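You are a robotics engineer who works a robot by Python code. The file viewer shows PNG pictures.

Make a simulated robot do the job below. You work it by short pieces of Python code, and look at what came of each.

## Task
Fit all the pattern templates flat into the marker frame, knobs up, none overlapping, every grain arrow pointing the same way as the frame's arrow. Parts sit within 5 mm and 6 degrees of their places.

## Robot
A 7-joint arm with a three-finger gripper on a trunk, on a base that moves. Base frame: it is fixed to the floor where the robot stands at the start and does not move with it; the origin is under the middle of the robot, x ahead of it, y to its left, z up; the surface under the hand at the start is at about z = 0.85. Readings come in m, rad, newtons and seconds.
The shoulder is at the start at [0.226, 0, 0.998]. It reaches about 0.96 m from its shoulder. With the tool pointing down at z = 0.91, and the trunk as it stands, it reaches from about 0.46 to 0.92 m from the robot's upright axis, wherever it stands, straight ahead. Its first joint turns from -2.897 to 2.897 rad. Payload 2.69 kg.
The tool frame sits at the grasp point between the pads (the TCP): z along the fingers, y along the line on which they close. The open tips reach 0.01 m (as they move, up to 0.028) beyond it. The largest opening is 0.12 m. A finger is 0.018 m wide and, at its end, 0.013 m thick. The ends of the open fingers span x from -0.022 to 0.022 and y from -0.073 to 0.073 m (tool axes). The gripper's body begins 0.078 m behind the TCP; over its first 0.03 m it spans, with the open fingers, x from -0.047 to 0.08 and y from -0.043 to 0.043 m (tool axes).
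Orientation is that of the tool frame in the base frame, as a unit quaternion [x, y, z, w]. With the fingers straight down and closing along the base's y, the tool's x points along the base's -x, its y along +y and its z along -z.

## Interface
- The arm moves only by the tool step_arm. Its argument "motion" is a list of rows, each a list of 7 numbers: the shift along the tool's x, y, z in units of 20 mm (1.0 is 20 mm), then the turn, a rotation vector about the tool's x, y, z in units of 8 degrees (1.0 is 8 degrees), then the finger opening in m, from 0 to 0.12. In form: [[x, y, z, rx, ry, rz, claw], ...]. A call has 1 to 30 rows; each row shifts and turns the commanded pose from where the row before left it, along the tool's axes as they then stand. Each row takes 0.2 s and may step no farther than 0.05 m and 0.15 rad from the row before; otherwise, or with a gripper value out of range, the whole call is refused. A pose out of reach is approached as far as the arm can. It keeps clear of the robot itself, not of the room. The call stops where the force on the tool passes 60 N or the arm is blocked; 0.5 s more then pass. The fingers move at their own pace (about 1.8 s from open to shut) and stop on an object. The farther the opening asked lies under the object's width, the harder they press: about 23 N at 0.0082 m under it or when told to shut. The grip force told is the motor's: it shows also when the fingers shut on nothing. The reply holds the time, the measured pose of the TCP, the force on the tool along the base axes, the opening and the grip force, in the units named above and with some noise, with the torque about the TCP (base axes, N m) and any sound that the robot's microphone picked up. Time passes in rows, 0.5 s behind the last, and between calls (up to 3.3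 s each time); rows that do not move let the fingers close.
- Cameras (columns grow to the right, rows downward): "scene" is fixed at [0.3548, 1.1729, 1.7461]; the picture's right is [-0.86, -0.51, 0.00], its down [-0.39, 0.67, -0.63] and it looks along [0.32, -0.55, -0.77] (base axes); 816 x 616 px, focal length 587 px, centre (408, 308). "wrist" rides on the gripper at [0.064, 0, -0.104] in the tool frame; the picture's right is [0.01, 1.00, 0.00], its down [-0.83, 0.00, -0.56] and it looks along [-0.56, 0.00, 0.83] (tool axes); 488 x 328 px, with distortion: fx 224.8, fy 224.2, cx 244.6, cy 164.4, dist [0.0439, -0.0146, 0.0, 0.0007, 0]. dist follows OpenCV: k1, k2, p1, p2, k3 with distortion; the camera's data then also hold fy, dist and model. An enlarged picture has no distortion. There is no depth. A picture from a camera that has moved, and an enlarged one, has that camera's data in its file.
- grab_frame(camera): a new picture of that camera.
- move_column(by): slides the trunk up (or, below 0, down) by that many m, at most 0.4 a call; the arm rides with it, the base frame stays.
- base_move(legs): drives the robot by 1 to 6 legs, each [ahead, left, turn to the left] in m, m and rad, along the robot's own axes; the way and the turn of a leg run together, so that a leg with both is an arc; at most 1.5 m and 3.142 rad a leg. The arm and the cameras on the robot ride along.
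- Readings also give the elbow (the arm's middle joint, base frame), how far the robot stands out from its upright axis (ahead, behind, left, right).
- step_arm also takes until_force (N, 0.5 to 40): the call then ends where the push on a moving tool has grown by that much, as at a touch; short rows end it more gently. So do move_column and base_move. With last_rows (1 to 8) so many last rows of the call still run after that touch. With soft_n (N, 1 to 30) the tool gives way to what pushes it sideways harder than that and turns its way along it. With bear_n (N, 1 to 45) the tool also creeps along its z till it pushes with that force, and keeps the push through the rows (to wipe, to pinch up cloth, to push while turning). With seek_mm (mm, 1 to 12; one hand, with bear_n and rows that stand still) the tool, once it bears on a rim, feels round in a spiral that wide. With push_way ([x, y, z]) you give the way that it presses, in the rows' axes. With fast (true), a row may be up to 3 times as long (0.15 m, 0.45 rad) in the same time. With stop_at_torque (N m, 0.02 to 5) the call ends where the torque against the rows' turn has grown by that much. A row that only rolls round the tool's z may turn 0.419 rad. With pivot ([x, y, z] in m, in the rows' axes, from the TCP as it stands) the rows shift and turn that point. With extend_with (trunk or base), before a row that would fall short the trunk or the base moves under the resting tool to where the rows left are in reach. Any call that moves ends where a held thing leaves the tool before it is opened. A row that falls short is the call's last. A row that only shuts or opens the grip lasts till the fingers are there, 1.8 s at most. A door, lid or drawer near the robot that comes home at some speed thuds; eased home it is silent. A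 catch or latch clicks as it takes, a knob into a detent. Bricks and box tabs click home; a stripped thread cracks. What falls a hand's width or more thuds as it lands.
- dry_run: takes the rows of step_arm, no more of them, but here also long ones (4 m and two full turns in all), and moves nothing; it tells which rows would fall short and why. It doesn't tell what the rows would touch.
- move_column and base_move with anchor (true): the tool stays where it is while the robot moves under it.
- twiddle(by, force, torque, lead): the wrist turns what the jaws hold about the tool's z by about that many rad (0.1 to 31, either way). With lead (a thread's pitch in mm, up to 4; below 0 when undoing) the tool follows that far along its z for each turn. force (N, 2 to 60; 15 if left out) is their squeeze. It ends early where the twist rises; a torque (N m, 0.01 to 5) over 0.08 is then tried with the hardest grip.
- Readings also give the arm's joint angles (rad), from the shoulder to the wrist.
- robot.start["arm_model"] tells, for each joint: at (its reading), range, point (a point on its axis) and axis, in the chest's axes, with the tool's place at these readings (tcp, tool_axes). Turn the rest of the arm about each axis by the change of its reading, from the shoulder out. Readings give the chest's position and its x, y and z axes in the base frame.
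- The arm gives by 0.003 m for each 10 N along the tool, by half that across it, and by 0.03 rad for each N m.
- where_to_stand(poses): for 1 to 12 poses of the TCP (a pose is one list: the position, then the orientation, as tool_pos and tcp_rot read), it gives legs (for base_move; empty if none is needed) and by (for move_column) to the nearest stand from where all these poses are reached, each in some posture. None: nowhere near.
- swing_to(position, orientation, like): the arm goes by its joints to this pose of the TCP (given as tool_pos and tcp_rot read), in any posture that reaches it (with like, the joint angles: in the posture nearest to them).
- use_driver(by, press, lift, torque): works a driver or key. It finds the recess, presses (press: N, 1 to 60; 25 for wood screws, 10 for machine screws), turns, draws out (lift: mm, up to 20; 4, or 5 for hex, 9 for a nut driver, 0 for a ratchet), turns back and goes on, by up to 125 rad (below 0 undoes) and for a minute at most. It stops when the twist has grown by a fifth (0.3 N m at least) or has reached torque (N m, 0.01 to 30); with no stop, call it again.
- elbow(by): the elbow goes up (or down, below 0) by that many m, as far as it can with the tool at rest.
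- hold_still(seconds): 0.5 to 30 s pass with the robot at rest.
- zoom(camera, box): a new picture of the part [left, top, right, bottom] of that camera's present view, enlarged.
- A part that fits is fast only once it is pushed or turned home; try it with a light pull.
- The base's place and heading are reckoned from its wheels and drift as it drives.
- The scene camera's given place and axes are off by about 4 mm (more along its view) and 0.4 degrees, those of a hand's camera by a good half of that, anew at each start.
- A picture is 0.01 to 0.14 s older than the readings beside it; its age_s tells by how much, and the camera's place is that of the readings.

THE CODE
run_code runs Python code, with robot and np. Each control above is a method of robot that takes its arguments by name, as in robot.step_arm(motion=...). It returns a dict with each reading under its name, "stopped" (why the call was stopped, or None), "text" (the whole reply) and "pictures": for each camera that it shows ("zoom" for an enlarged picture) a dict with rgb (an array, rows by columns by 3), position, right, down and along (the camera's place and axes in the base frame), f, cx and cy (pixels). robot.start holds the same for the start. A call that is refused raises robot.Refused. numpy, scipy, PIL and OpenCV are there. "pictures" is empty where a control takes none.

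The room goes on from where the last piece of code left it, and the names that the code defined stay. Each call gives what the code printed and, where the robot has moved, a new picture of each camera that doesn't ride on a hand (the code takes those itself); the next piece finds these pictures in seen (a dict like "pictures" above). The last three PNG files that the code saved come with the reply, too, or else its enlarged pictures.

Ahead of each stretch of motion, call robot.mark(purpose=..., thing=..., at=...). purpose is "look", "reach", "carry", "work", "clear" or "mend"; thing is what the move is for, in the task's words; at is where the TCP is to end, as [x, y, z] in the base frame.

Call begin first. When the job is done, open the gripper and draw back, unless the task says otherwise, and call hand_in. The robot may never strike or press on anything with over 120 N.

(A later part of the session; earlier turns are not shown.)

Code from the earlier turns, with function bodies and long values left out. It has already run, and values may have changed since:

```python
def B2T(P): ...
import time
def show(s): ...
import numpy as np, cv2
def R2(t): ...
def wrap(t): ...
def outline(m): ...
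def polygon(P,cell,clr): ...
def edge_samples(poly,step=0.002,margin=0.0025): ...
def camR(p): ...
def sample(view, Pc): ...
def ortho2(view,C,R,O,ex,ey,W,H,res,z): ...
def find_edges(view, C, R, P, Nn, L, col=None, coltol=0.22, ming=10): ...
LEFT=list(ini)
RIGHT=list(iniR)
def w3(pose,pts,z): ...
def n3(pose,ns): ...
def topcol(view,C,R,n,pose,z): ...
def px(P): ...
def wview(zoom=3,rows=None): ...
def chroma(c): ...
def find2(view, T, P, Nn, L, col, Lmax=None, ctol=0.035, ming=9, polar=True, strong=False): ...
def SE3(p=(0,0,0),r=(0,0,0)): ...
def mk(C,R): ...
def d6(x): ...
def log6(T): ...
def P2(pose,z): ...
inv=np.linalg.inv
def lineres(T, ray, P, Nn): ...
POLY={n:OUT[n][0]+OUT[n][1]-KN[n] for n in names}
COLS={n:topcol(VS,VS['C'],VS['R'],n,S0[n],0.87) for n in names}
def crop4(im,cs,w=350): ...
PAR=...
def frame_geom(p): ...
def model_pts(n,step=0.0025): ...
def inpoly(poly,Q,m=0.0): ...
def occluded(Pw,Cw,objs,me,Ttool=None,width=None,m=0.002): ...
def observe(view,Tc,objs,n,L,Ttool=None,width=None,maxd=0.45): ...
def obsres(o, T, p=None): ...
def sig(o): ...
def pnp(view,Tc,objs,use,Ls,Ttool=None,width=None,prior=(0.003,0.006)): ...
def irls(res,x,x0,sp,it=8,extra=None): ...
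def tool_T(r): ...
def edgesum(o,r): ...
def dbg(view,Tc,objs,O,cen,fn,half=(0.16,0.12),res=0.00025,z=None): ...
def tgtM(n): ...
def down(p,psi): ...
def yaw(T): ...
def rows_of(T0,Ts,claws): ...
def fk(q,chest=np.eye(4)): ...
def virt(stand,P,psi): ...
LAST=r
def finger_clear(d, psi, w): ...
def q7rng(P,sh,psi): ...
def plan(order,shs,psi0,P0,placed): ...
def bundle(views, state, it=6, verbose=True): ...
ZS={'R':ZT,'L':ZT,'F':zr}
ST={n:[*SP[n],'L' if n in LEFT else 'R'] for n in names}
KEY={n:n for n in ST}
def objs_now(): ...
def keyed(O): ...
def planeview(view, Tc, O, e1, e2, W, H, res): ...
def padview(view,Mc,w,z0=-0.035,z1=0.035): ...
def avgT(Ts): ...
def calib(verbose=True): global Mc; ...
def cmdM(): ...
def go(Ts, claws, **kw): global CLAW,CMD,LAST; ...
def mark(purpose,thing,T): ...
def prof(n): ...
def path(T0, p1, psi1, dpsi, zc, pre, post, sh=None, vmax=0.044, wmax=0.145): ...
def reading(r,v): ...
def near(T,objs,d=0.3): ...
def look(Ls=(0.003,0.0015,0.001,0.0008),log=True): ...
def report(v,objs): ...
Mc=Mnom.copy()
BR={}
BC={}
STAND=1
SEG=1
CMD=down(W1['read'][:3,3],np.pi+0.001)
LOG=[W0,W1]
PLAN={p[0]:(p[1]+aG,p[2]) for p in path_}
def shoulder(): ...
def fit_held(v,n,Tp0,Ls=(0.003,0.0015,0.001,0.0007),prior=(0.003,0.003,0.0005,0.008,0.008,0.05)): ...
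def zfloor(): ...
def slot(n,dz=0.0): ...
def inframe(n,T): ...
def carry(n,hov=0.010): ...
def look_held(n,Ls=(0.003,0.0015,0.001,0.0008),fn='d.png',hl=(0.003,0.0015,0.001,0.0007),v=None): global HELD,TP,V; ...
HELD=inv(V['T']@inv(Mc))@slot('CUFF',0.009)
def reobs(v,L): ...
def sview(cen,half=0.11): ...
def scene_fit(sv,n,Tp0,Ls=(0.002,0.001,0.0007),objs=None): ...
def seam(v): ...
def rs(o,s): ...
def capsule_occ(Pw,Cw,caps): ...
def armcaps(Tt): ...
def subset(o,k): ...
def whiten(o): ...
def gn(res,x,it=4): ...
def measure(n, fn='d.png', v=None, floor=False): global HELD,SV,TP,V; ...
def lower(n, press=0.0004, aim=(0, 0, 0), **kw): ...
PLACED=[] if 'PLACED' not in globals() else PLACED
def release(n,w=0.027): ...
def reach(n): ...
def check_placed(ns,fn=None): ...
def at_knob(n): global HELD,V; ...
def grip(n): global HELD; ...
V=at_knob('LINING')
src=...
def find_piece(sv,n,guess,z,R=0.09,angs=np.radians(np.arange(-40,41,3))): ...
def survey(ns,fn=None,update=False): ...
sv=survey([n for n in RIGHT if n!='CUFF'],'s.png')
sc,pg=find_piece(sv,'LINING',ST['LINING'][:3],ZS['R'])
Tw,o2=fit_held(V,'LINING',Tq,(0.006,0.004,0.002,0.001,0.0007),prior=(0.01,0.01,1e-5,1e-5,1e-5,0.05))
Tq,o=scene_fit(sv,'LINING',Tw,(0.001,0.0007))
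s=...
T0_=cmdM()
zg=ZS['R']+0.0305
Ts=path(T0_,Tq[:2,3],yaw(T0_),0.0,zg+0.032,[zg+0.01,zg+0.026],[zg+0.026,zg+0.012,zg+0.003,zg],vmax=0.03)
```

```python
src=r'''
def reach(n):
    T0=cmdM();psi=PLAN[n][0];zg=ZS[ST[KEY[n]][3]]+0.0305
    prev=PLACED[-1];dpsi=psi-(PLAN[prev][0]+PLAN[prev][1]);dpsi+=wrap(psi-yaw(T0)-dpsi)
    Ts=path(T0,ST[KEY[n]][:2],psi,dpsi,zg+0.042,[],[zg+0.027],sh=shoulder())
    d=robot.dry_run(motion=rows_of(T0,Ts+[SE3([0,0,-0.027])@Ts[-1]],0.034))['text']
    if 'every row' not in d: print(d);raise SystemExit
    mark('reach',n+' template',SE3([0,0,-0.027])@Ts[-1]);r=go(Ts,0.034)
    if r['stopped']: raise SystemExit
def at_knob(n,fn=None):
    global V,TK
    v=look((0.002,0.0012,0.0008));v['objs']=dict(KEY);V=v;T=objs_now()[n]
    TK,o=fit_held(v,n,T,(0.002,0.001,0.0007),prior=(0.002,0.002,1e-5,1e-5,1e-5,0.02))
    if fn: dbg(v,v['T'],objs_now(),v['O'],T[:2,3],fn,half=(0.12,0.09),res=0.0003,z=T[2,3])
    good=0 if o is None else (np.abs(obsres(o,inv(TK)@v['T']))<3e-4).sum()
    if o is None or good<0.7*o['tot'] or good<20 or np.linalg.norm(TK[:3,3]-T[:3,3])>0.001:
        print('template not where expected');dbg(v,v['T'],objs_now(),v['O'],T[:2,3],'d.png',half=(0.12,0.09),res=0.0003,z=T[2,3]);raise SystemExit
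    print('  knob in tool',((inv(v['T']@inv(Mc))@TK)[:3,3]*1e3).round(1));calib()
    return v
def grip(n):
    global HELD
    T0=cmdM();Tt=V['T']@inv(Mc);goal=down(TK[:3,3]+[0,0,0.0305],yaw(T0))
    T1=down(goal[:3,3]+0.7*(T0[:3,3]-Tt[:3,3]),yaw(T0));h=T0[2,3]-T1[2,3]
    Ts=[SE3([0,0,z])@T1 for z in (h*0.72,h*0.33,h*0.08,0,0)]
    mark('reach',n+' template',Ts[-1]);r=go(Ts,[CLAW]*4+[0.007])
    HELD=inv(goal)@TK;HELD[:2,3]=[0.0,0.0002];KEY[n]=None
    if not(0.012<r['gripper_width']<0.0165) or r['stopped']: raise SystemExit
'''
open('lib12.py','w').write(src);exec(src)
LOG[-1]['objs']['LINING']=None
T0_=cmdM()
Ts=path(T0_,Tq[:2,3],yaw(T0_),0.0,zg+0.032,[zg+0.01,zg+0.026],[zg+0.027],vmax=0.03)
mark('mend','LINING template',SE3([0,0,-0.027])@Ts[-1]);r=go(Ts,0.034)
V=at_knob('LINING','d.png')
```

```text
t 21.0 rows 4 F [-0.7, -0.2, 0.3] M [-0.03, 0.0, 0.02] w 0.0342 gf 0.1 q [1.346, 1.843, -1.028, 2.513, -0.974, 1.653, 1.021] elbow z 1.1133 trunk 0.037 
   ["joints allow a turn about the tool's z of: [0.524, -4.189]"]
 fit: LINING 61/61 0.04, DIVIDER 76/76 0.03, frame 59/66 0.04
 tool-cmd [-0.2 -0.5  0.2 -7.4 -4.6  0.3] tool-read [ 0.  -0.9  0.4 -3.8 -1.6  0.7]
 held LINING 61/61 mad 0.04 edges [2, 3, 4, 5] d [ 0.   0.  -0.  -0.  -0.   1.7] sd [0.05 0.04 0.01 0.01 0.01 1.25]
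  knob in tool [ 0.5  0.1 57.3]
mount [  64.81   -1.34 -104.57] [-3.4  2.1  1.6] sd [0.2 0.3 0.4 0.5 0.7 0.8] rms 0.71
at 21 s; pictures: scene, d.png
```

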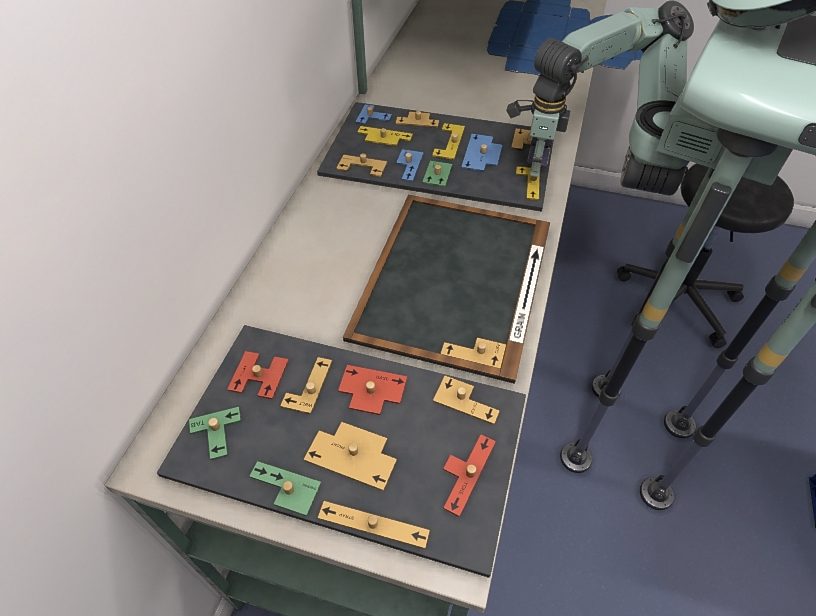

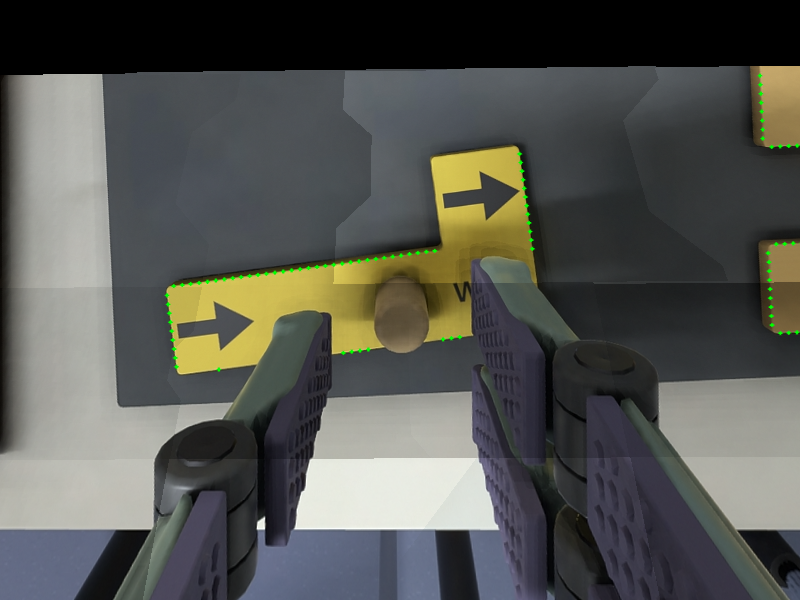

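```python
ALIAS={'LINING template':'WING template','FLAP template':'orange T-shaped template'}
def mark(purpose,thing,T): robot.mark(purpose=purpose,thing=ALIAS.get(thing,thing),at=(BR[STAND]@T)[:3,3].round(4).tolist())
grip('LINING')
print((log6(inv(cmdM())@inv(BR[STAND])@tool_T(LAST))*1e3).round(1))
carry('LINING');V=measure('LINING');calib()
```

```text
t 23.1 rows 5 F [0.8, -0.1, 0.0] M [0.02, 0.0, -0.02] w 0.0139 gf 14.9 q [1.354, 1.815, -1.103, 2.557, -1.049, 1.613, 1.026] elbow z 1.0984 trunk 0.037 
   ["joints allow a turn about the tool's z of: [0.698, -4.189]"]
[-1.3  2.2 -0.3  2.  -1.7  1.6]
t 26.8 rows 16 F [0.1, 0.3, -0.3] M [-0.03, 0.02, -0.01] w 0.0139 gf 15.1 q [-0.197, 1.916, -1.405, 2.004, -1.187, 1.571, 2.117] elbow z 1.1292 trunk 0.037 
   ["joints allow a turn about the tool's z of: [0.873, -5.236]"]
 held LINING 57/63 mad 0.02 edges [0, 2, 3, 4, 5] d [ 0.4  0.6 -0.   1.5 -1.9 12.1] sd [0.08 0.06 0.18 4.9  4.21 1.29]
 fit: CUFF 75/75 0.02, frame 80/95 0.08
 tool-cmd [ 0.5  0.5 -0.5 -2.9 -3.1 -3.3] tool-read [ 0.7 -0.3 -0.4 -0.2 -1.3 -0.5]
  wrist only: LINING off [1.23 0.92] mm, 0.82 deg, worst corner 1.52 mm, corner heights 10.4..10.7
  JOINT: LINING off [1.02 0.92] mm, 0.77 deg, worst corner 1.48 mm, corner heights 10.3..10.5 sd [0.09 0.05 0.11 0.54] chi 0.60 scene [(0, 9, 0.12), (1, 7, 0.01), (2, 19, 0.06), (3, 9, 0.06), (4, 29, 0.16), (5, 5, 0.03)]
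mount [  64.88   -1.36 -104.62] [-3.6  2.5  1.3] sd [0.1 0.3 0.4 0.5 0.6 0.8] rms 0.72
at 27 s; pictures: scene, d.png
```

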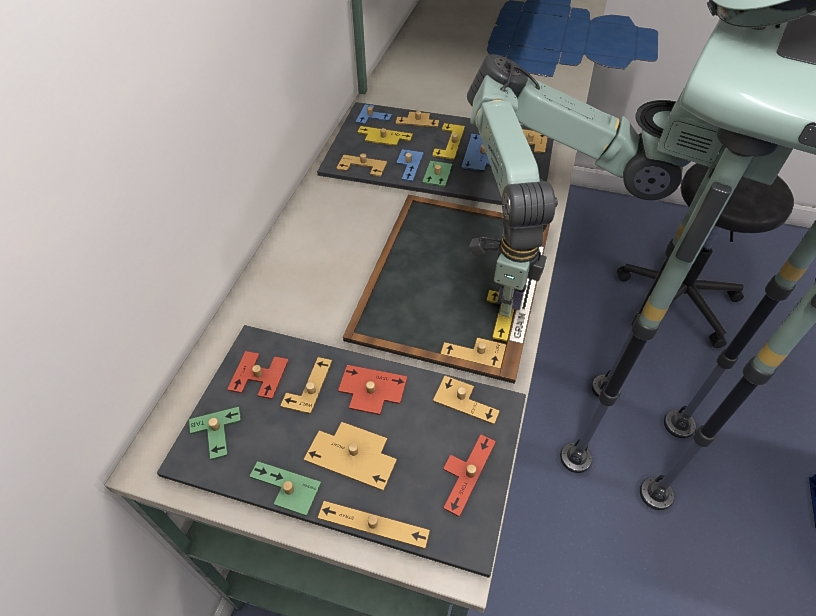

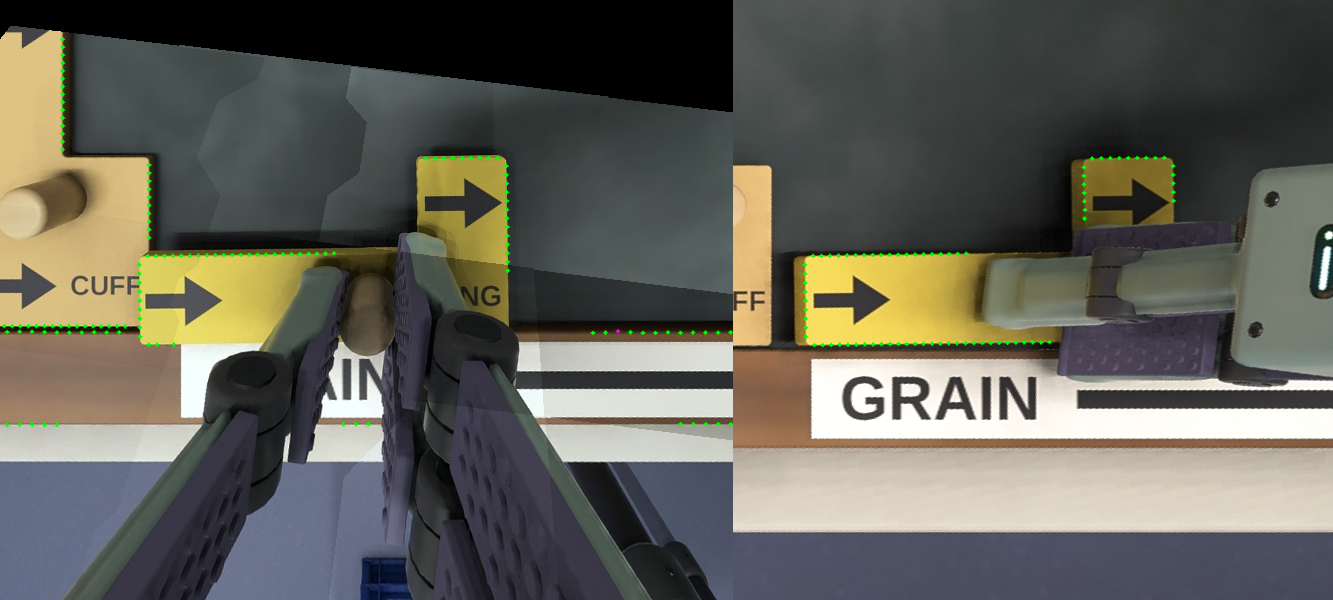

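```python
r=lower('LINING',press=0.0005)
V=measure('LINING');V['cmd']=None;calib()
```

```text
t 28.2 rows 6 F [-0.1, 0.4, 2.2] M [-0.02, 0.02, 0.0] w 0.0139 gf 15.6 q [-0.202, 1.909, -1.428, 2.012, -1.203, 1.552, 2.138] elbow z 1.124 trunk 0.037 
   ["joints allow a turn about the tool's z of: [0.873, -5.236]"]
 held LINING 63/63 mad 0.02 edges [0, 2, 3, 4, 5] d [0.  0.1 0.  2.1 0.6 1.7] sd [0.08 0.06 0.17 4.86 4.01 1.29]
 fit: CUFF 83/83 0.03, frame 76/87 0.13
 tool-cmd [ 0.3  0.2 -1.1 -3.1 -2.6 -2.5] tool-read [-0.4 -0.2  0.4 -2.1 -0.  -3.6]
  wrist only: LINING off [0.08 0.04] mm, -0.02 deg, worst corner 0.10 mm, corner heights 0.2..0.3
  JOINT: LINING off [-0.14 -0.04] mm, -0.04 deg, worst corner 0.15 mm, corner heights -0.1..0.2 sd [0.09 0.05 0.11 0.52] chi 0.70 scene [(0, 9, 0.04), (1, 7, -0.04), (2, 19, 0.02), (3, 9, 0.21), (4, 29, 0.09), (5, 5, 0.16)]
mount [  64.87   -1.41 -104.6 ] [-3.6  2.7  1.3] sd [0.1 0.3 0.4 0.5 0.6 0.7] rms 0.74
at 28 s; pictures: scene, d.png
```

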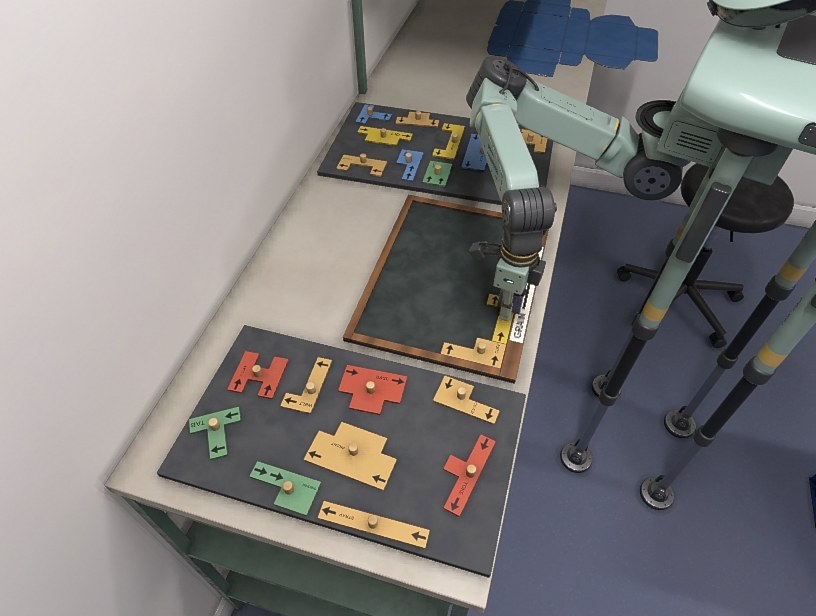

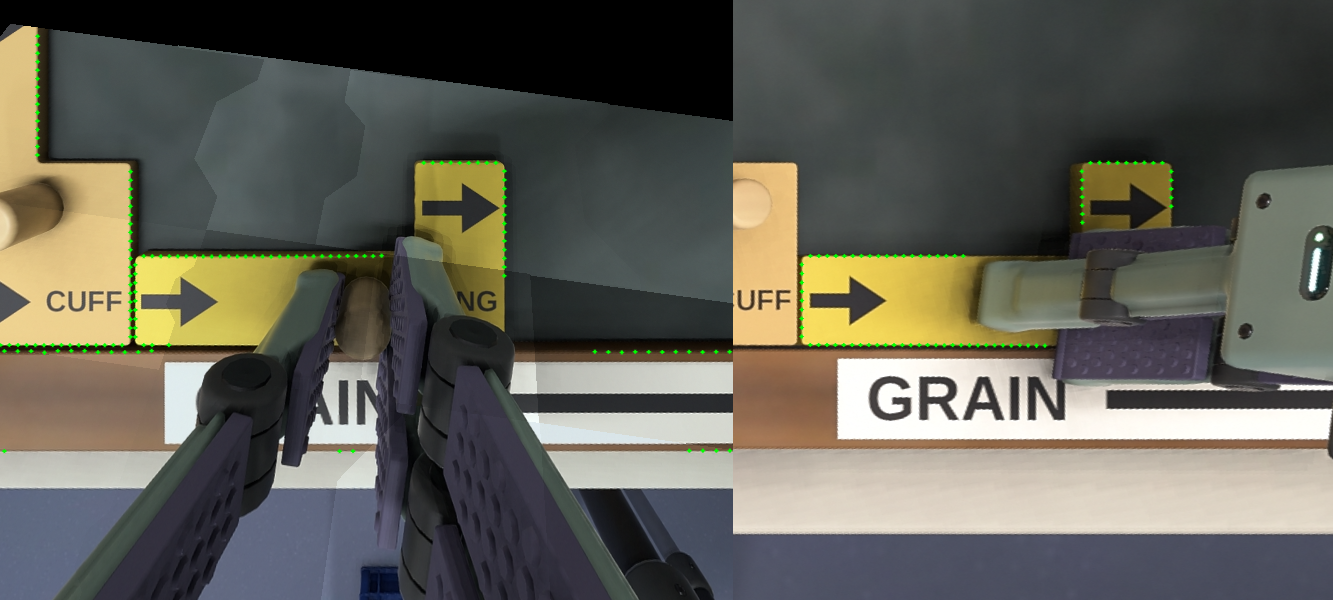

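```python
src=r'''
def precheck(n):
    objs=objs_now();sv=sview(objs[n][:2,3],0.08);sv['caps']=armcaps(inv(BR[STAND])@tool_T(LAST))
    Tq,o=scene_fit(sv,n,objs[n],(0.001,0.0007),dict(objs))
    if o is None: print('  source',n,'hidden or moved');return
    print('  source',n,o['good'],o['tot'],'d %.1f'%(np.linalg.norm(Tq[:2,3]-objs[n][:2,3])*1e3))
    if o['tot']>40 and o['good']<0.4*o['tot']:
        dbg(sv,sv['T'],objs,[o],objs[n][:2,3],'s.png',half=(0.1,0.1),z=objs[n][2,3]);raise SystemExit
def fetch(n):
    precheck(n);reach(n);at_knob(n);check_placed(PLACED[-2:]);grip(n);carry(n);measure(n);calib()
    for w in LOG[8:-6]: w.pop('tiles',None)
def worst(n,T):
    e=inv(slot(n))@T;poly=polygon(POLY[n],PAR['cell'],PAR['clr']);P=np.c_[poly,0*poly[:,0]];d=P@e[:3,:3].T+e[:3,3]-P
    return np.abs(d[:,:2]).max(),d[:,2].max()
def seat(n):
    r=lower(n,press=0.0005)
    if r['stopped']: raise SystemExit
    measure(n,'e.png');V['cmd']=None;calib()
    e,h=worst(n,TP)
    if e>0.00055 or h>0.0012: print('not seated well');raise SystemExit
    release(n)
'''
open('lib13.py','w').write(src);exec(src)
t0=time.time()
release('LINING');fetch('LID');print(time.time()-t0)
```

```text
t 29.7 rows 3 F [-0.2, -0.2, 0.1] M [0.03, 0.01, 0.01] w 0.0275 gf 0.0 q [-0.201, 1.943, -1.381, 1.983, -1.154, 1.587, 2.124] elbow z 1.1373 trunk 0.037 
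   ["joints allow a turn about the tool's z of: [0.873, -5.236]"]
  source LID 136 136 d 0.0
t 33.5 rows 17 F [0.7, 0.7, -0.6] M [0.0, -0.05, -0.05] w 0.0342 gf 0.1 q [0.496, 1.81, -1.489, 1.07, -1.401, 1.756, 1.58] elbow z 1.0843 trunk 0.037 
   ["joints allow a turn about the tool's z of: [1.396, -4.538]"]
 fit: COLLAR 30/30 0.06, LID 95/95 0.06, LOOP 12/12 0.03, FLAP 65/65 0.04, FACING 56/56 0.04, BACK 19/19 0.04
 tool-cmd [0.4 1.9 1.8 0.  2.3 3.2] tool-read [ 0.5 -0.1  0.6 -0.6 -0.8  1.9]
 held LID 95/95 mad 0.05 edges [0, 1, 2, 6, 7] d [ 0.  -0.  -0.   0.  -0.  -0.6] sd [0.05 0.03 0.01 0.01 0.01 0.63]
  knob in tool [-0.6 -1.8 55.7]
mount [  64.9    -1.35 -104.64] [-3.5  2.8  1.2] sd [0.1 0.3 0.4 0.4 0.5 0.6] rms 0.83
  placed: CUFF off [-0.18 -0.06] mm, -0.06 deg, worst corner 0.23 mm 123 123
  placed: LINING off [-0.23 -0.19] mm, -0.15 deg, worst corner 0.30 mm 123 123
t 35.8 rows 5 F [0.1, -0.2, 0.8] M [0.02, -0.02, -0.01] w 0.0138 gf 13.1 q [0.501, 1.778, -1.506, 1.098, -1.417, 1.721, 1.592] elbow z 1.0763 trunk 0.037 
   ["joints allow a turn about the tool's z of: [1.396, -4.538]"]
t 40.4 rows 21 F [0.4, 1.2, 0.4] M [0.0, -0.04, 0.02] w 0.0138 gf 13.6 q [-0.255, 1.843, -1.414, 1.847, -1.264, 1.642, 1.581] elbow z 1.1001 trunk 0.037 
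   ["joints allow a turn about the tool's z of: [1.571, -4.538]"]
 held LID 79/85 mad 0.03 edges [0, 1, 5, 6, 7] d [ 0.4  0.4 -0.8 -4.3 -2.5 11.4] sd [0.08 0.05 0.12 4.79 3.43 1.2 ]
 fit: CUFF 60/60 0.04, LINING 4/4 0.01, frame 56/67 0.12
 tool-cmd [-0.5 -0.5  0.5  2.  -2.  -3. ] tool-read [ 0.8  0.6 -0.3  0.1 -0.4 -0.9]
  wrist only: LID off [ 0.33 -0.13] mm, 0.76 deg, worst corner 1.05 mm, corner heights 8.9..9.2
  JOINT: LID off [-0.01 -0.26] mm, 0.85 deg, worst corner 1.30 mm, corner heights 8.5..9.0 sd [0.07 0.09 0.1  0.49] chi 0.67 scene [(1, 10, -0.06), (3, 1, -0.29), (6, 30, -0.0), (7, 9, -0.04)]
mount [  64.9    -1.35 -104.64] [-3.6  2.9  0.9] sd [0.1 0.3 0.4 0.4 0.5 0.6] rms 0.81
40.34821891784668
at 40 s; pictures: scene, d.png
```

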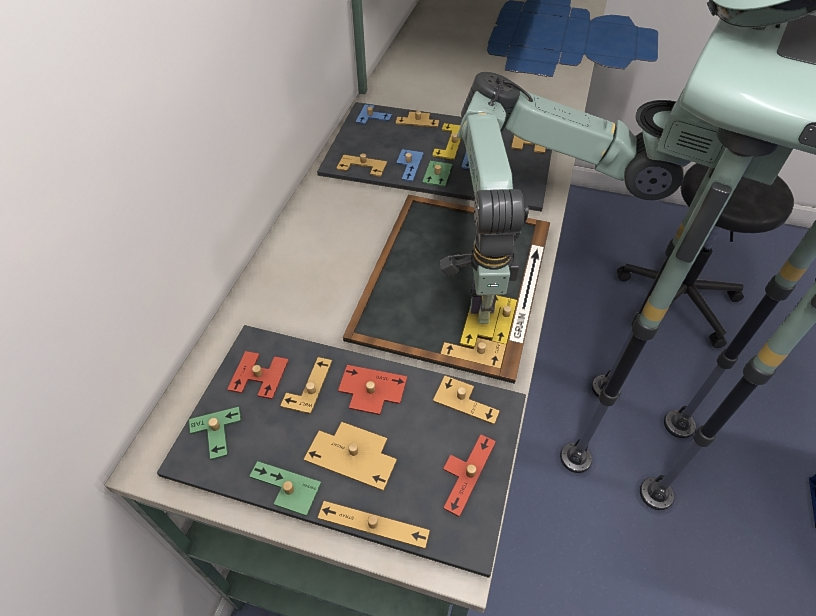

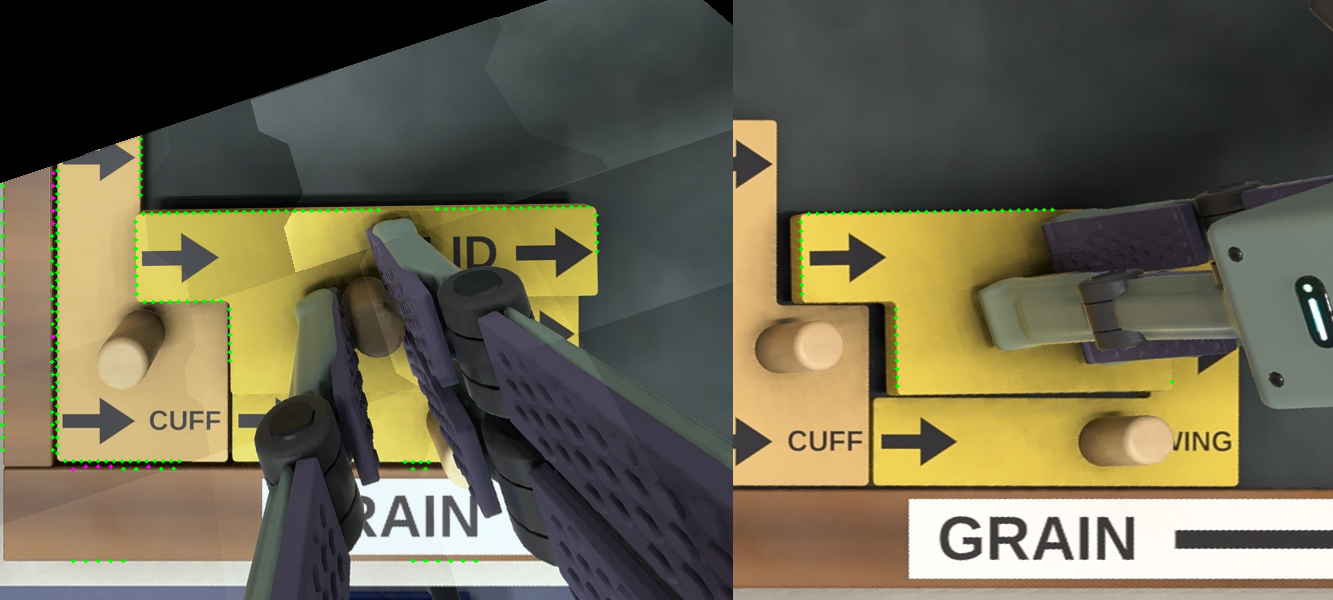

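```python
s=open('lib9.py').read().replace("np.r_[0.001,0.001,0.0002,0.005,0.005,0.02]","np.r_[0.001,0.001,0.0002 if floor else 0.0005,0.005,0.005,0.02]").replace("prior=(0.001,0.001,0.0003,0.006,0.006,0.03)","prior=(0.001,0.001,0.0003 if floor else 0.0006,0.006,0.006,0.03)");open('lib9.py','w').write(s);exec(s)
s=open('lib12.py').read().replace("0.7*(T0","0.4*(T0");open('lib12.py','w').write(s);exec(s)
s=open('lib13.py').read().replace("measure(n,'e.png')","measure(n,'e.png',floor=True)");open('lib13.py','w').write(s);exec(s)
measure('LID',None,v=V)
seat('LID');fetch('DIVIDER')
```

```text
held LID 79/85 mad 0.02 edges [0, 1, 5, 6, 7] d [-0.  -0.1 -0.3 -2.1 -2.   0.7] sd [0.08 0.04 0.12 4.77 3.38 1.18]
 fit: CUFF 60/60 0.04, LINING 4/4 0.02, frame 56/67 0.08
 tool-cmd [-0.3 -0.2  0.1  2.1 -0.8 -2.1] tool-read [ 0.7  0.8 -0.6  0.1  0.5 -0.4]
  wrist only: LID off [ 0.27 -0.16] mm, 0.82 deg, worst corner 1.16 mm, corner heights 8.6..9.2
  JOINT: LID off [ 0.13 -0.2 ] mm, 0.87 deg, worst corner 1.26 mm, corner heights 8.3..9.1 sd [0.08 0.09 0.13 0.5 ] chi 0.60 scene [(1, 10, -0.0), (3, 1, -0.55), (6, 30, -0.04), (7, 9, -0.06)]
t 41.8 rows 6 F [0.2, 0.3, 1.1] M [-0.02, -0.09, 0.0] w 0.0138 gf 13.6 q [-0.255, 1.836, -1.428, 1.852, -1.276, 1.628, 1.599] elbow z 1.1014 trunk 0.037 
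   ["joints allow a turn about the tool's z of: [1.396, -4.538]"]
 held LID 85/85 mad 0.02 edges [0, 1, 2, 5, 6, 7] d [ 0.   0.1  0.1 -1.6  1.9  0.1] sd [0.08 0.04 0.1  3.35 3.28 1.17]
 fit: CUFF 82/82 0.03, LINING 5/7 0.01, frame 49/67 0.10
 tool-cmd [ 0.5  0.  -0.6  2.8 -1.2  0.6] tool-read [-0.2  1.  -0.4  1.3 -1.7  0.3]
  wrist only: LID off [0.13 0.94] mm, -0.17 deg, worst corner 1.15 mm, corner heights 0.2..0.7
  JOINT: LID off [-0.02  0.85] mm, -0.15 deg, worst corner 1.03 mm, corner heights -0.0..0.5 sd [0.07 0.08 0.1  0.49] chi 0.59 scene [(1, 10, -0.05), (3, 1, -0.09), (6, 30, -0.02), (7, 9, -0.09)]
mount [  64.88   -1.29 -104.63] [-3.6  2.8  0.9] sd [0.1 0.3 0.4 0.4 0.5 0.6] rms 0.82
not seated well
Traceback (most recent call last):
  File "code39", line 6, in <module>
    seat('LID');fetch('DIVIDER')
    ~~~~^^^^^^^
SystemExit
at 42 s; pictures: scene, e.png
```

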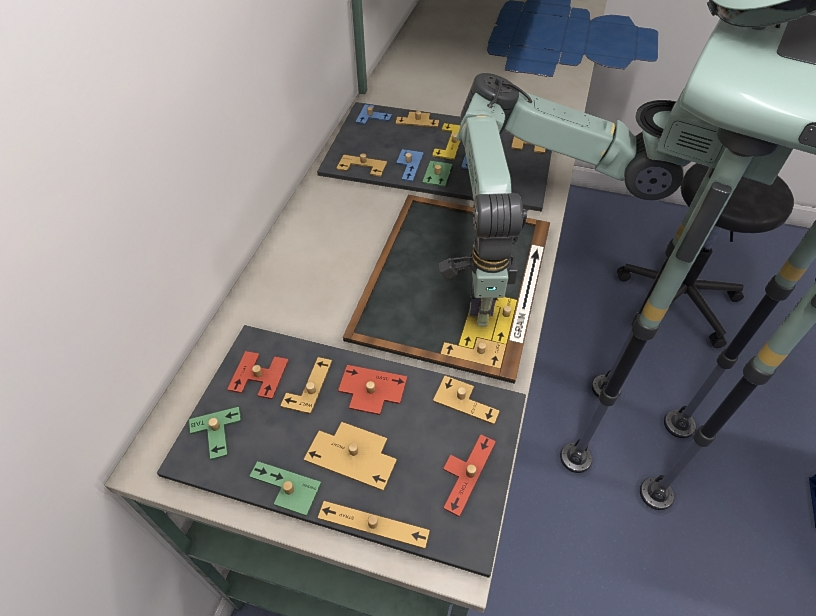

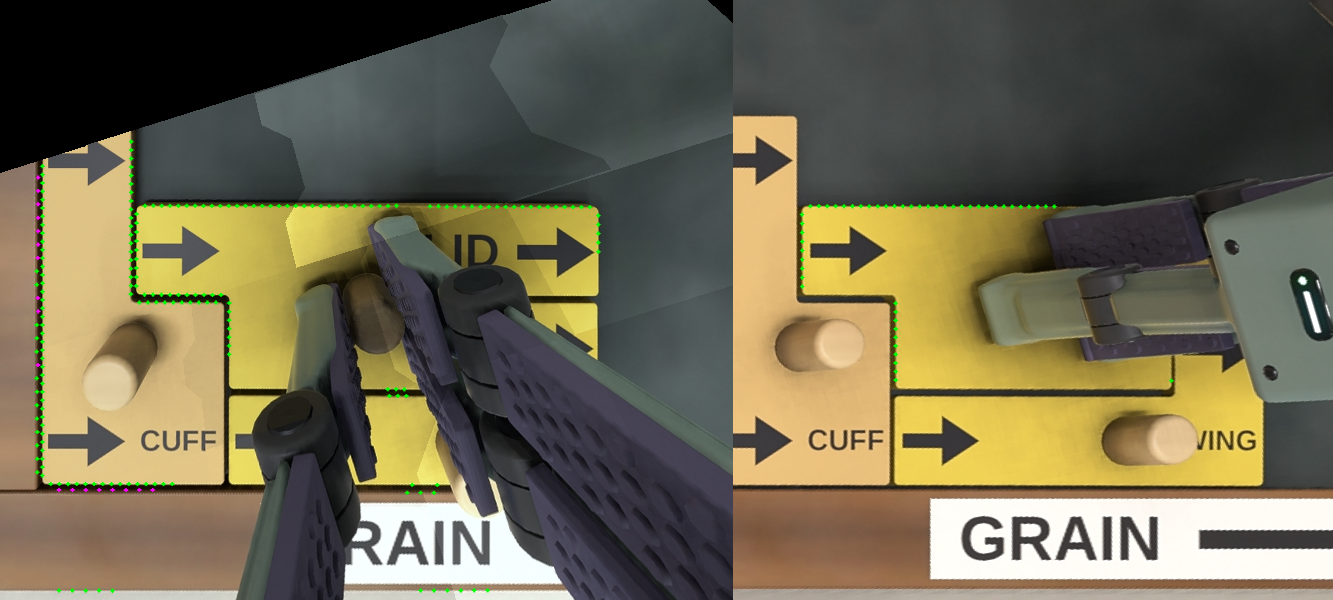

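```python
src=r'''
def nudge(n,gain=1.0,dz=0.0):
    T0=cmdM();goal=slot(n);dy=wrap(yaw(goal)-yaw(TP))*gain;d=(goal[:3,3]-TP[:3,3])*gain;d[2]=dz
    T1=SE3(TP[:3,3]+d)@SE3(r=[0,0,dy])@SE3(-TP[:3,3])@T0
    mark('carry',n+' template',T1);r=go([T1,T1],CLAW,until_force=6)
    if r['stopped']: raise SystemExit
    measure(n,'e.png',floor=True);V['cmd']=None
def seat(n):
    r=lower(n,press=0.0005)
    if r['stopped']: raise SystemExit
    measure(n,'e.png',floor=True);V['cmd']=None;calib()
    e,h=worst(n,TP)
    if h>0.0012 or e>0.0016: print('not seated well');raise SystemExit
    if e>0.00055:
        nudge(n);e,h=worst(n,TP)
        if e>0.0006: print('still off');raise SystemExit
    release(n)
'''
open('lib14.py','w').write(src);exec(src)
s=open('lib7.py').read().replace("[z1+0.026,z1+0.009,z1]","[z1+0.026,z1+0.011,z1+0.003,z1]");open('lib7.py','w').write(s);exec(s)
nudge('LID')
```

```text
t 42.4 rows 2 F [1.0, 1.1, 2.4] M [0.01, -0.01, -0.01] w 0.0138 gf 13.8 q [-0.255, 1.836, -1.428, 1.855, -1.276, 1.627, 1.602] elbow z 1.1014 trunk 0.037 
   ["joints allow a turn about the tool's z of: [1.396, -4.538]"]
 held LID 85/85 mad 0.01 edges [0, 1, 2, 5, 6, 7] d [0.1 0.  0.  1.5 0.5 1.1] sd [0.08 0.04 0.1  3.38 3.28 1.17]
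 fit: CUFF 82/82 0.04, LINING 6/7 0.03, frame 51/67 0.09
 tool-cmd [ 0.3  0.1 -0.2  2.6  0.4  2.7] tool-read [ 0.6  0.9  1.1  0.1 -0.5 -0.2]
  wrist only: LID off [0.41 0.05] mm, -0.11 deg, worst corner 0.46 mm, corner heights 0.2..0.3
  JOINT: LID off [ 0.24 -0.06] mm, -0.08 deg, worst corner 0.28 mm, corner heights -0.0..0.0 sd [0.07 0.08 0.1  0.48] chi 0.71 scene [(1, 10, -0.01), (3, 1, -0.09), (6, 30, -0.02), (7, 9, -0.05)]
at 42 s; pictures: scene, e.png
```

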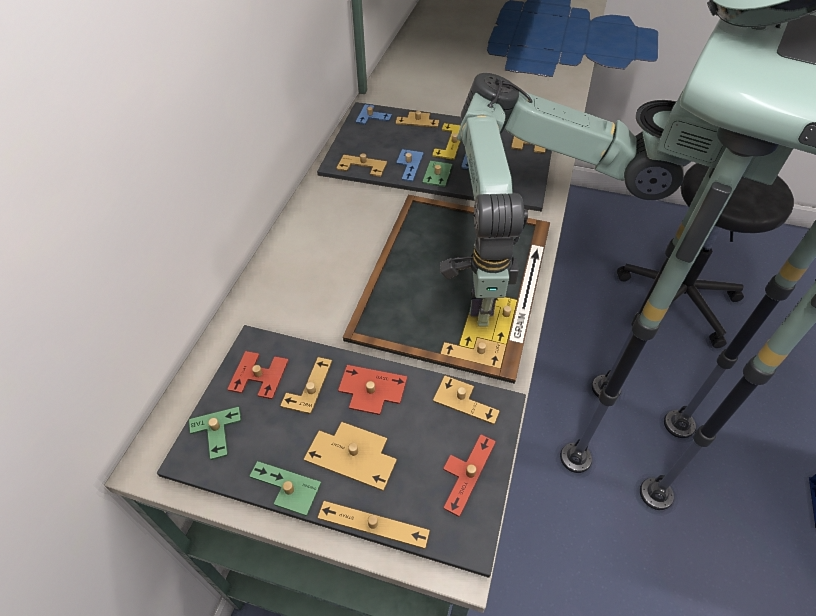

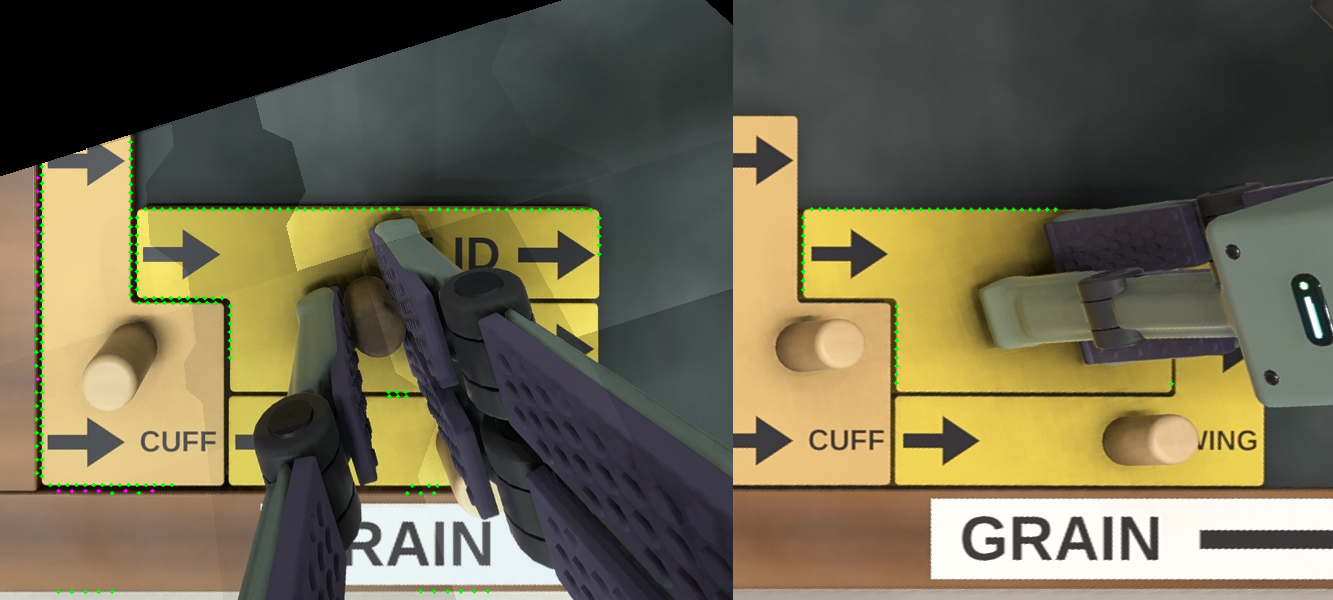

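```python
FLOOR=[v for v in LOG[2:] if v.get('cmd') is None and 'held' in v]
src=r'''
FE=[] if 'FE' not in globals() else FE
def lower(n,press=0.0004,aim=(0,0,0),**kw):
    T0=cmdM();Tt=V['T']@inv(Mc);goal=slot(n)@SE3([aim[0],aim[1],0],[0,0,aim[2]])
    eh=Tt[:3,3]-T0[:3,3];fe=[(v['T']@inv(Mc))[:3,3]-(inv(BC[s])@c)[:3,3] for v,c,s in FE if s==SEG]
    ef=np.mean(fe[-4:],0) if fe else eh*0.5
    adj=0.6*(eh-ef);adj[2]=0
    h=TP[2,3]-goal[2,3];dy=wrap(yaw(goal)-yaw(TP))+0.4*wrap(yaw(Tt)-yaw(T0))
    T1=SE3(goal[:3,3]+adj)@SE3(r=[0,0,dy])@SE3(-TP[:3,3])@T0
    hs=[h-0.001,h-0.003,0.004,0.002,0.0006,-press]
    Ts=[SE3([0,0,z])@T1 for z in hs]
    print('  adj',(adj*1e3).round(2))
    mark('carry',n+' template',Ts[-1])
    return go(Ts,CLAW,until_force=6,**kw)
def seat(n,**kw):
    r=lower(n,press=0.0005,**kw)
    if r['stopped']: raise SystemExit
    measure(n,'e.png',floor=True);FE.append((V,V['cmd'],SEG));V['cmd']=None;calib()
    e,h=worst(n,TP)
    if h>0.0012 or e>0.0016: print('not seated well');raise SystemExit
    if e>0.00055:
        nudge(n);e,h=worst(n,TP)
        if e>0.0006: print('still off');raise SystemExit
    release(n)
'''
open('lib15.py','w').write(src);exec(src)
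FE.append((V,CMD.copy(),SEG))
release('LID');fetch('DIVIDER')
```

```text
t 43.9 rows 3 F [0.9, 0.2, 1.0] M [-0.02, 0.01, -0.03] w 0.0266 gf 0.1 q [-0.26, 1.873, -1.388, 1.826, -1.232, 1.663, 1.592] elbow z 1.1124 trunk 0.037 
   ["joints allow a turn about the tool's z of: [1.396, -4.538]"]
  source DIVIDER 30 30 d 0.1
t 47.7 rows 16 F [-0.3, 0.4, -0.3] M [-0.02, -0.01, -0.03] w 0.0341 gf 0.1 q [1.611, 1.826, -1.189, 2.251, -1.129, 1.689, 1.26] elbow z 1.1007 trunk 0.037 
   ["joints allow a turn about the tool's z of: [0.698, -4.363]"]
 fit: BACK 60/60 0.05, DIVIDER 69/69 0.03
 tool-cmd [ 0.6  1.1  0.3  5.2 -2.7  3.7] tool-read [ 0.2  0.2  0.1  1.9 -2.2  0.3]
 held DIVIDER 69/69 mad 0.02 edges [1, 2, 4, 5, 6, 7] d [-0.1  0.   0.   0.  -0.   0.3] sd [0.05 0.03 0.01 0.01 0.01 1.03]
  knob in tool [-0.4 -0.7 57.2]
mount [  64.94   -1.2  -104.66] [-3.8  2.7  0.8] sd [0.1 0.3 0.4 0.4 0.5 0.5] rms 0.85
  placed: LINING off [-0.22 -0.2 ] mm, -0.15 deg, worst corner 0.30 mm 123 123
  placed: LID off [ 0.24 -0.15] mm, -0.14 deg, worst corner 0.31 mm 92 92
t 49.8 rows 5 F [-0.1, -0.2, 0.6] M [0.01, 0.01, 0.0] w 0.0137 gf 15.2 q [1.613, 1.799, -1.248, 2.288, -1.187, 1.653, 1.272] elbow z 1.0903 trunk 0.037 
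   ["joints allow a turn about the tool's z of: [0.873, -4.363]"]
t 56.1 rows 29 F [-0.5, -0.5, -0.4] M [0.0, 0.03, 0.02] w 0.0137 gf 14.9 q [-0.312, 1.812, -1.445, 1.599, -1.323, 1.684, -0.616] elbow z 1.0896 trunk 0.037 
   ["joints allow a turn about the tool's z of: [3.665, -2.269]"]
 held DIVIDER 42/42 mad 0.01 edges [1, 2, 5, 6] d [-1.1 -0.3  0.1  3.7  0.5 15.3] sd [0.23 0.04 0.3  3.43 5.89 1.34]
 fit: LID 86/86 0.03, CUFF 25/25 0.05, LINING 74/74 0.05, frame 83/83 0.10
 tool-cmd [-0.3 -0.3  0.3  2.1  3.3  0.3] tool-read [ 0.3 -0.   0.3 -1.2  1.5  0.7]
  wrist only: DIVIDER off [-0.75 -0.47] mm, 0.88 deg, worst corner 1.39 mm, corner heights 9.8..9.9
  JOINT: DIVIDER off [-0.75 -0.38] mm, 0.87 deg, worst corner 1.39 mm, corner heights 9.8..9.9 sd [0.21 0.08 0.28 0.51] chi 0.31 scene [(0, 32, 0.03), (7, 22, 0.11)]
mount [  64.94   -1.21 -104.69] [-3.6  2.7  0.9] sd [0.1 0.3 0.4 0.4 0.4 0.5] rms 0.83
at 56 s; pictures: scene, d.png
```

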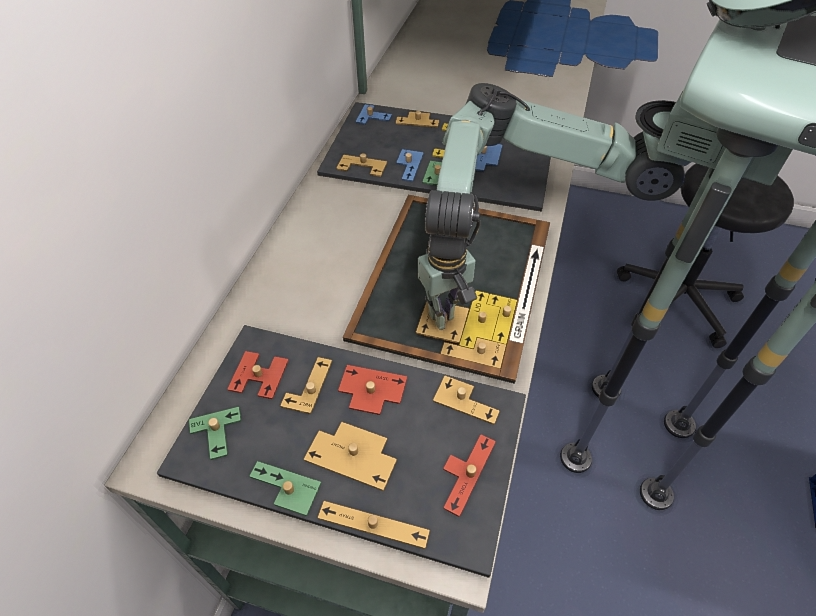

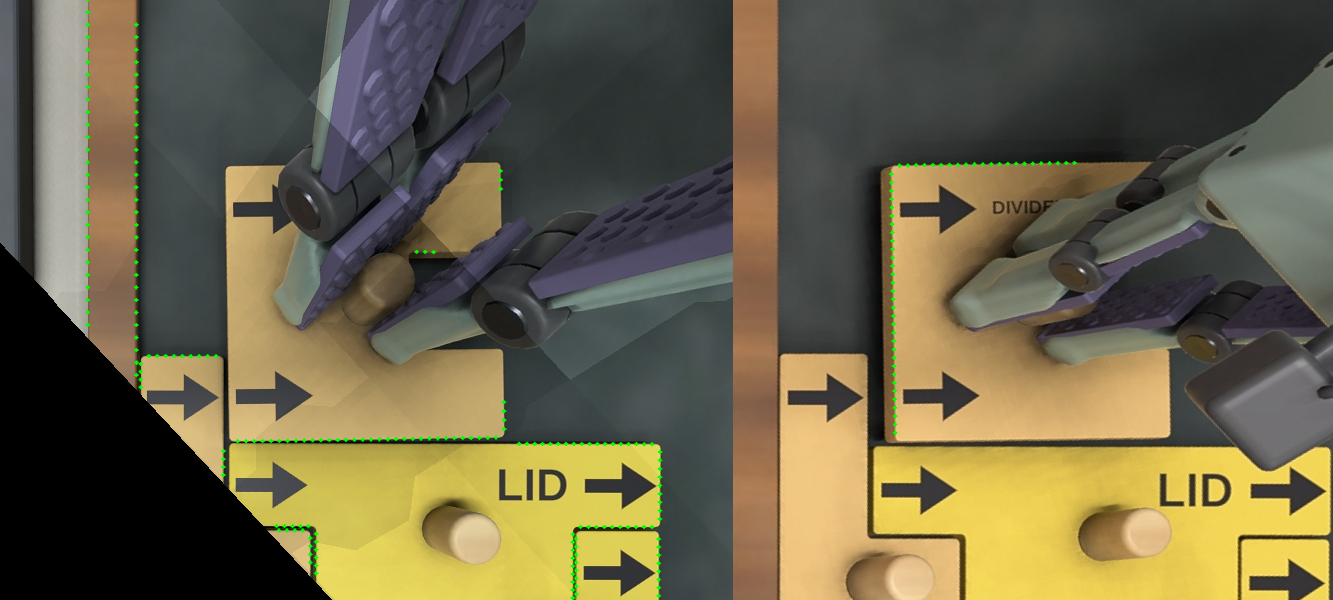

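```python
s=open('lib12.py').read().replace("HELD=inv(goal)@TK;","HELD=inv(goal)@TK@SE3(r=[0,0,0.012]);");open('lib12.py','w').write(s);exec(s)
seat('DIVIDER');fetch('FACING')
```

```text
adj [-0.06 -0.28  0.  ]
t 57.5 rows 6 F [0.3, 1.5, 1.8] M [-0.04, 0.0, -0.06] w 0.0137 gf 15.5 q [-0.305, 1.801, -1.457, 1.613, -1.332, 1.67, -0.597] elbow z 1.0856 trunk 0.037 
   ["joints allow a turn about the tool's z of: [3.665, -2.443]"]
 held DIVIDER 43/43 mad 0.01 edges [1, 2, 5, 6, 7] d [ 0.  -0.  -0.   0.6 -0.9 -0.6] sd [0.2  0.03 0.19 3.34 4.79 1.33]
 fit: LID 121/121 0.02, CUFF 34/34 0.02, LINING 68/68 0.05, frame 86/90 0.09
 tool-cmd [-0.3 -0.6 -0.7  1.8  2.7 -1. ] tool-read [-0.6  0.6 -0.3 -0.4  1.4  1.2]
  wrist only: DIVIDER off [ 0.6  -0.42] mm, 0.05 deg, worst corner 0.64 mm, corner heights 0.3..0.5
  JOINT: DIVIDER off [ 0.58 -0.36] mm, 0.04 deg, worst corner 0.61 mm, corner heights 0.4..0.5 sd [0.14 0.07 0.17 0.5 ] chi 0.30 scene [(0, 32, 0.0), (7, 22, 0.08)]
mount [  64.89   -1.2  -104.66] [-3.5  2.8  0.9] sd [0.1 0.3 0.4 0.4 0.4 0.5] rms 0.83
t 58.1 rows 2 F [-0.3, -0.6, 3.7] M [-0.04, 0.0, 0.02] w 0.0137 gf 15.1 q [-0.309, 1.801, -1.457, 1.607, -1.332, 1.672, -0.6] elbow z 1.0841 trunk 0.037 
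   ["joints allow a turn about the tool's z of: [3.665, -2.443]"]
 held DIVIDER 43/43 mad 0.01 edges [1, 2, 5, 6, 7] d [ 0.1  0.1 -0.1  1.4 -0.7 -0.4] sd [0.2  0.03 0.19 3.35 4.79 1.33]
 fit: LID 122/122 0.02, CUFF 34/34 0.02, LINING 69/69 0.06, frame 83/87 0.09
 tool-cmd [-0.1 -0.4 -0.6  2.1  2.8 -1.9] tool-read [-0.2  0.9 -0.3  0.5  0.8  1.4]
  wrist only: DIVIDER off [-0.27  0.1 ] mm, 0.04 deg, worst corner 0.30 mm, corner heights 0.2..0.5
  JOINT: DIVIDER off [-0.28  0.14] mm, 0.04 deg, worst corner 0.31 mm, corner heights 0.2..0.5 sd [0.14 0.07 0.17 0.5 ] chi 0.29 scene [(0, 32, -0.01), (7, 22, 0.07)]
t 59.6 rows 3 F [0.8, 0.5, -1.0] M [-0.01, -0.01, -0.03] w 0.0274 gf 0.0 q [-0.314, 1.836, -1.426, 1.578, -1.3, 1.707, -0.611] elbow z 1.0948 trunk 0.037 
   ["joints allow a turn about the tool's z of: [3.665, -2.443]"]
  source FACING 41 63 d 0.0
t 63.3 rows 16 F [0.0, 0.4, 0.1] M [-0.04, -0.02, -0.03] w 0.0339 gf 0.0 q [1.021, 1.799, -1.333, 1.822, -1.29, 1.737, -1.576] elbow z 1.0924 trunk 0.037 
   ["joints allow a turn about the tool's z of: [4.712, -1.396]"]
 fit: FLAP 34/34 0.03, STAY 44/44 0.03, PATCH 15/15 0.04, FACING 89/89 0.03, BACK 85/85 0.02
 tool-cmd [ 0.4 -1.   0.5  1.1 -1.  -1.5] tool-read [ 0.3  1.2 -0.2 -0.4  2.   0.6]
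 held FACING 89/89 mad 0.02 edges [0, 1, 2, 3, 4, 5, 6] d [-0.   0.1  0.  -0.   0.   0.5] sd [0.03 0.03 0.01 0.01 0.01 0.75]
  knob in tool [-0.3  1.  57. ]
mount [  64.88   -1.14 -104.69] [-3.4  2.8  0.9] sd [0.1 0.3 0.4 0.3 0.4 0.5] rms 0.84
  placed: LID off [ 0.21 -0.16] mm, -0.13 deg, worst corner 0.32 mm 92 92
  placed: DIVIDER not well seen None
t 65.5 rows 5 F [-0.2, 0.8, 0.0] M [0.02, 0.01, 0.0] w 0.0139 gf 13.8 q [1.023, 1.768, -1.374, 1.85, -1.33, 1.703, -1.566] elbow z 1.0811 trunk 0.037 
   ["joints allow a turn about the tool's z of: [4.712, -1.396]"]
t 71.8 rows 30 F [-0.1, -0.2, -0.8] M [-0.01, 0.01, 0.02] w 0.0139 gf 13.4 q [-0.391, 1.911, -1.7, 1.127, -1.211, 1.604, 2.272] elbow z 1.1142 trunk 0.037 
   ["joints allow a turn about the tool's z of: [0.698, -5.236]"]
 held FACING 77/87 mad 0.03 edges [0, 1, 2, 3, 4, 5, 6, 7] d [  0.2  -0.6  -0.5   2.8  -3.5 -25.9] sd [0.05 0.06 0.2  4.23 2.01 1.17]
 fit: GUSSET 50/50 0.03, LID 18/18 0.07, DIVIDER 0/21 1.04, frame 20/26 0.07
 tool-cmd [-0.1  0.1 -0.7  3.9  1.3 -2.6] tool-read [-0.1  0.2 -0.7  2.4  1.   0.7]
  wrist only: FACING off [ 0.17 -0.69] mm, -1.35 deg, worst corner 2.32 mm, corner heights 9.8..10.4
  JOINT: FACING off [ 0.03 -0.66] mm, -1.29 deg, worst corner 2.23 mm, corner heights 9.6..10.4 sd [0.08 0.05 0.1  0.46] chi 0.46 scene [(0, 20, 0.0), (1, 9, 0.02), (2, 10, 0.01), (3, 12, -0.01), (4, 5, 0.08), (5, 9, -0.05), (6, 6, -0.08), (7, 23, -0.01)]
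mount [  64.87   -1.11 -104.69] [-3.4  2.6  0.8] sd [0.1 0.3 0.4 0.3 0.4 0.5] rms 0.84
at 72 s; pictures: scene, e.png, d.png
```

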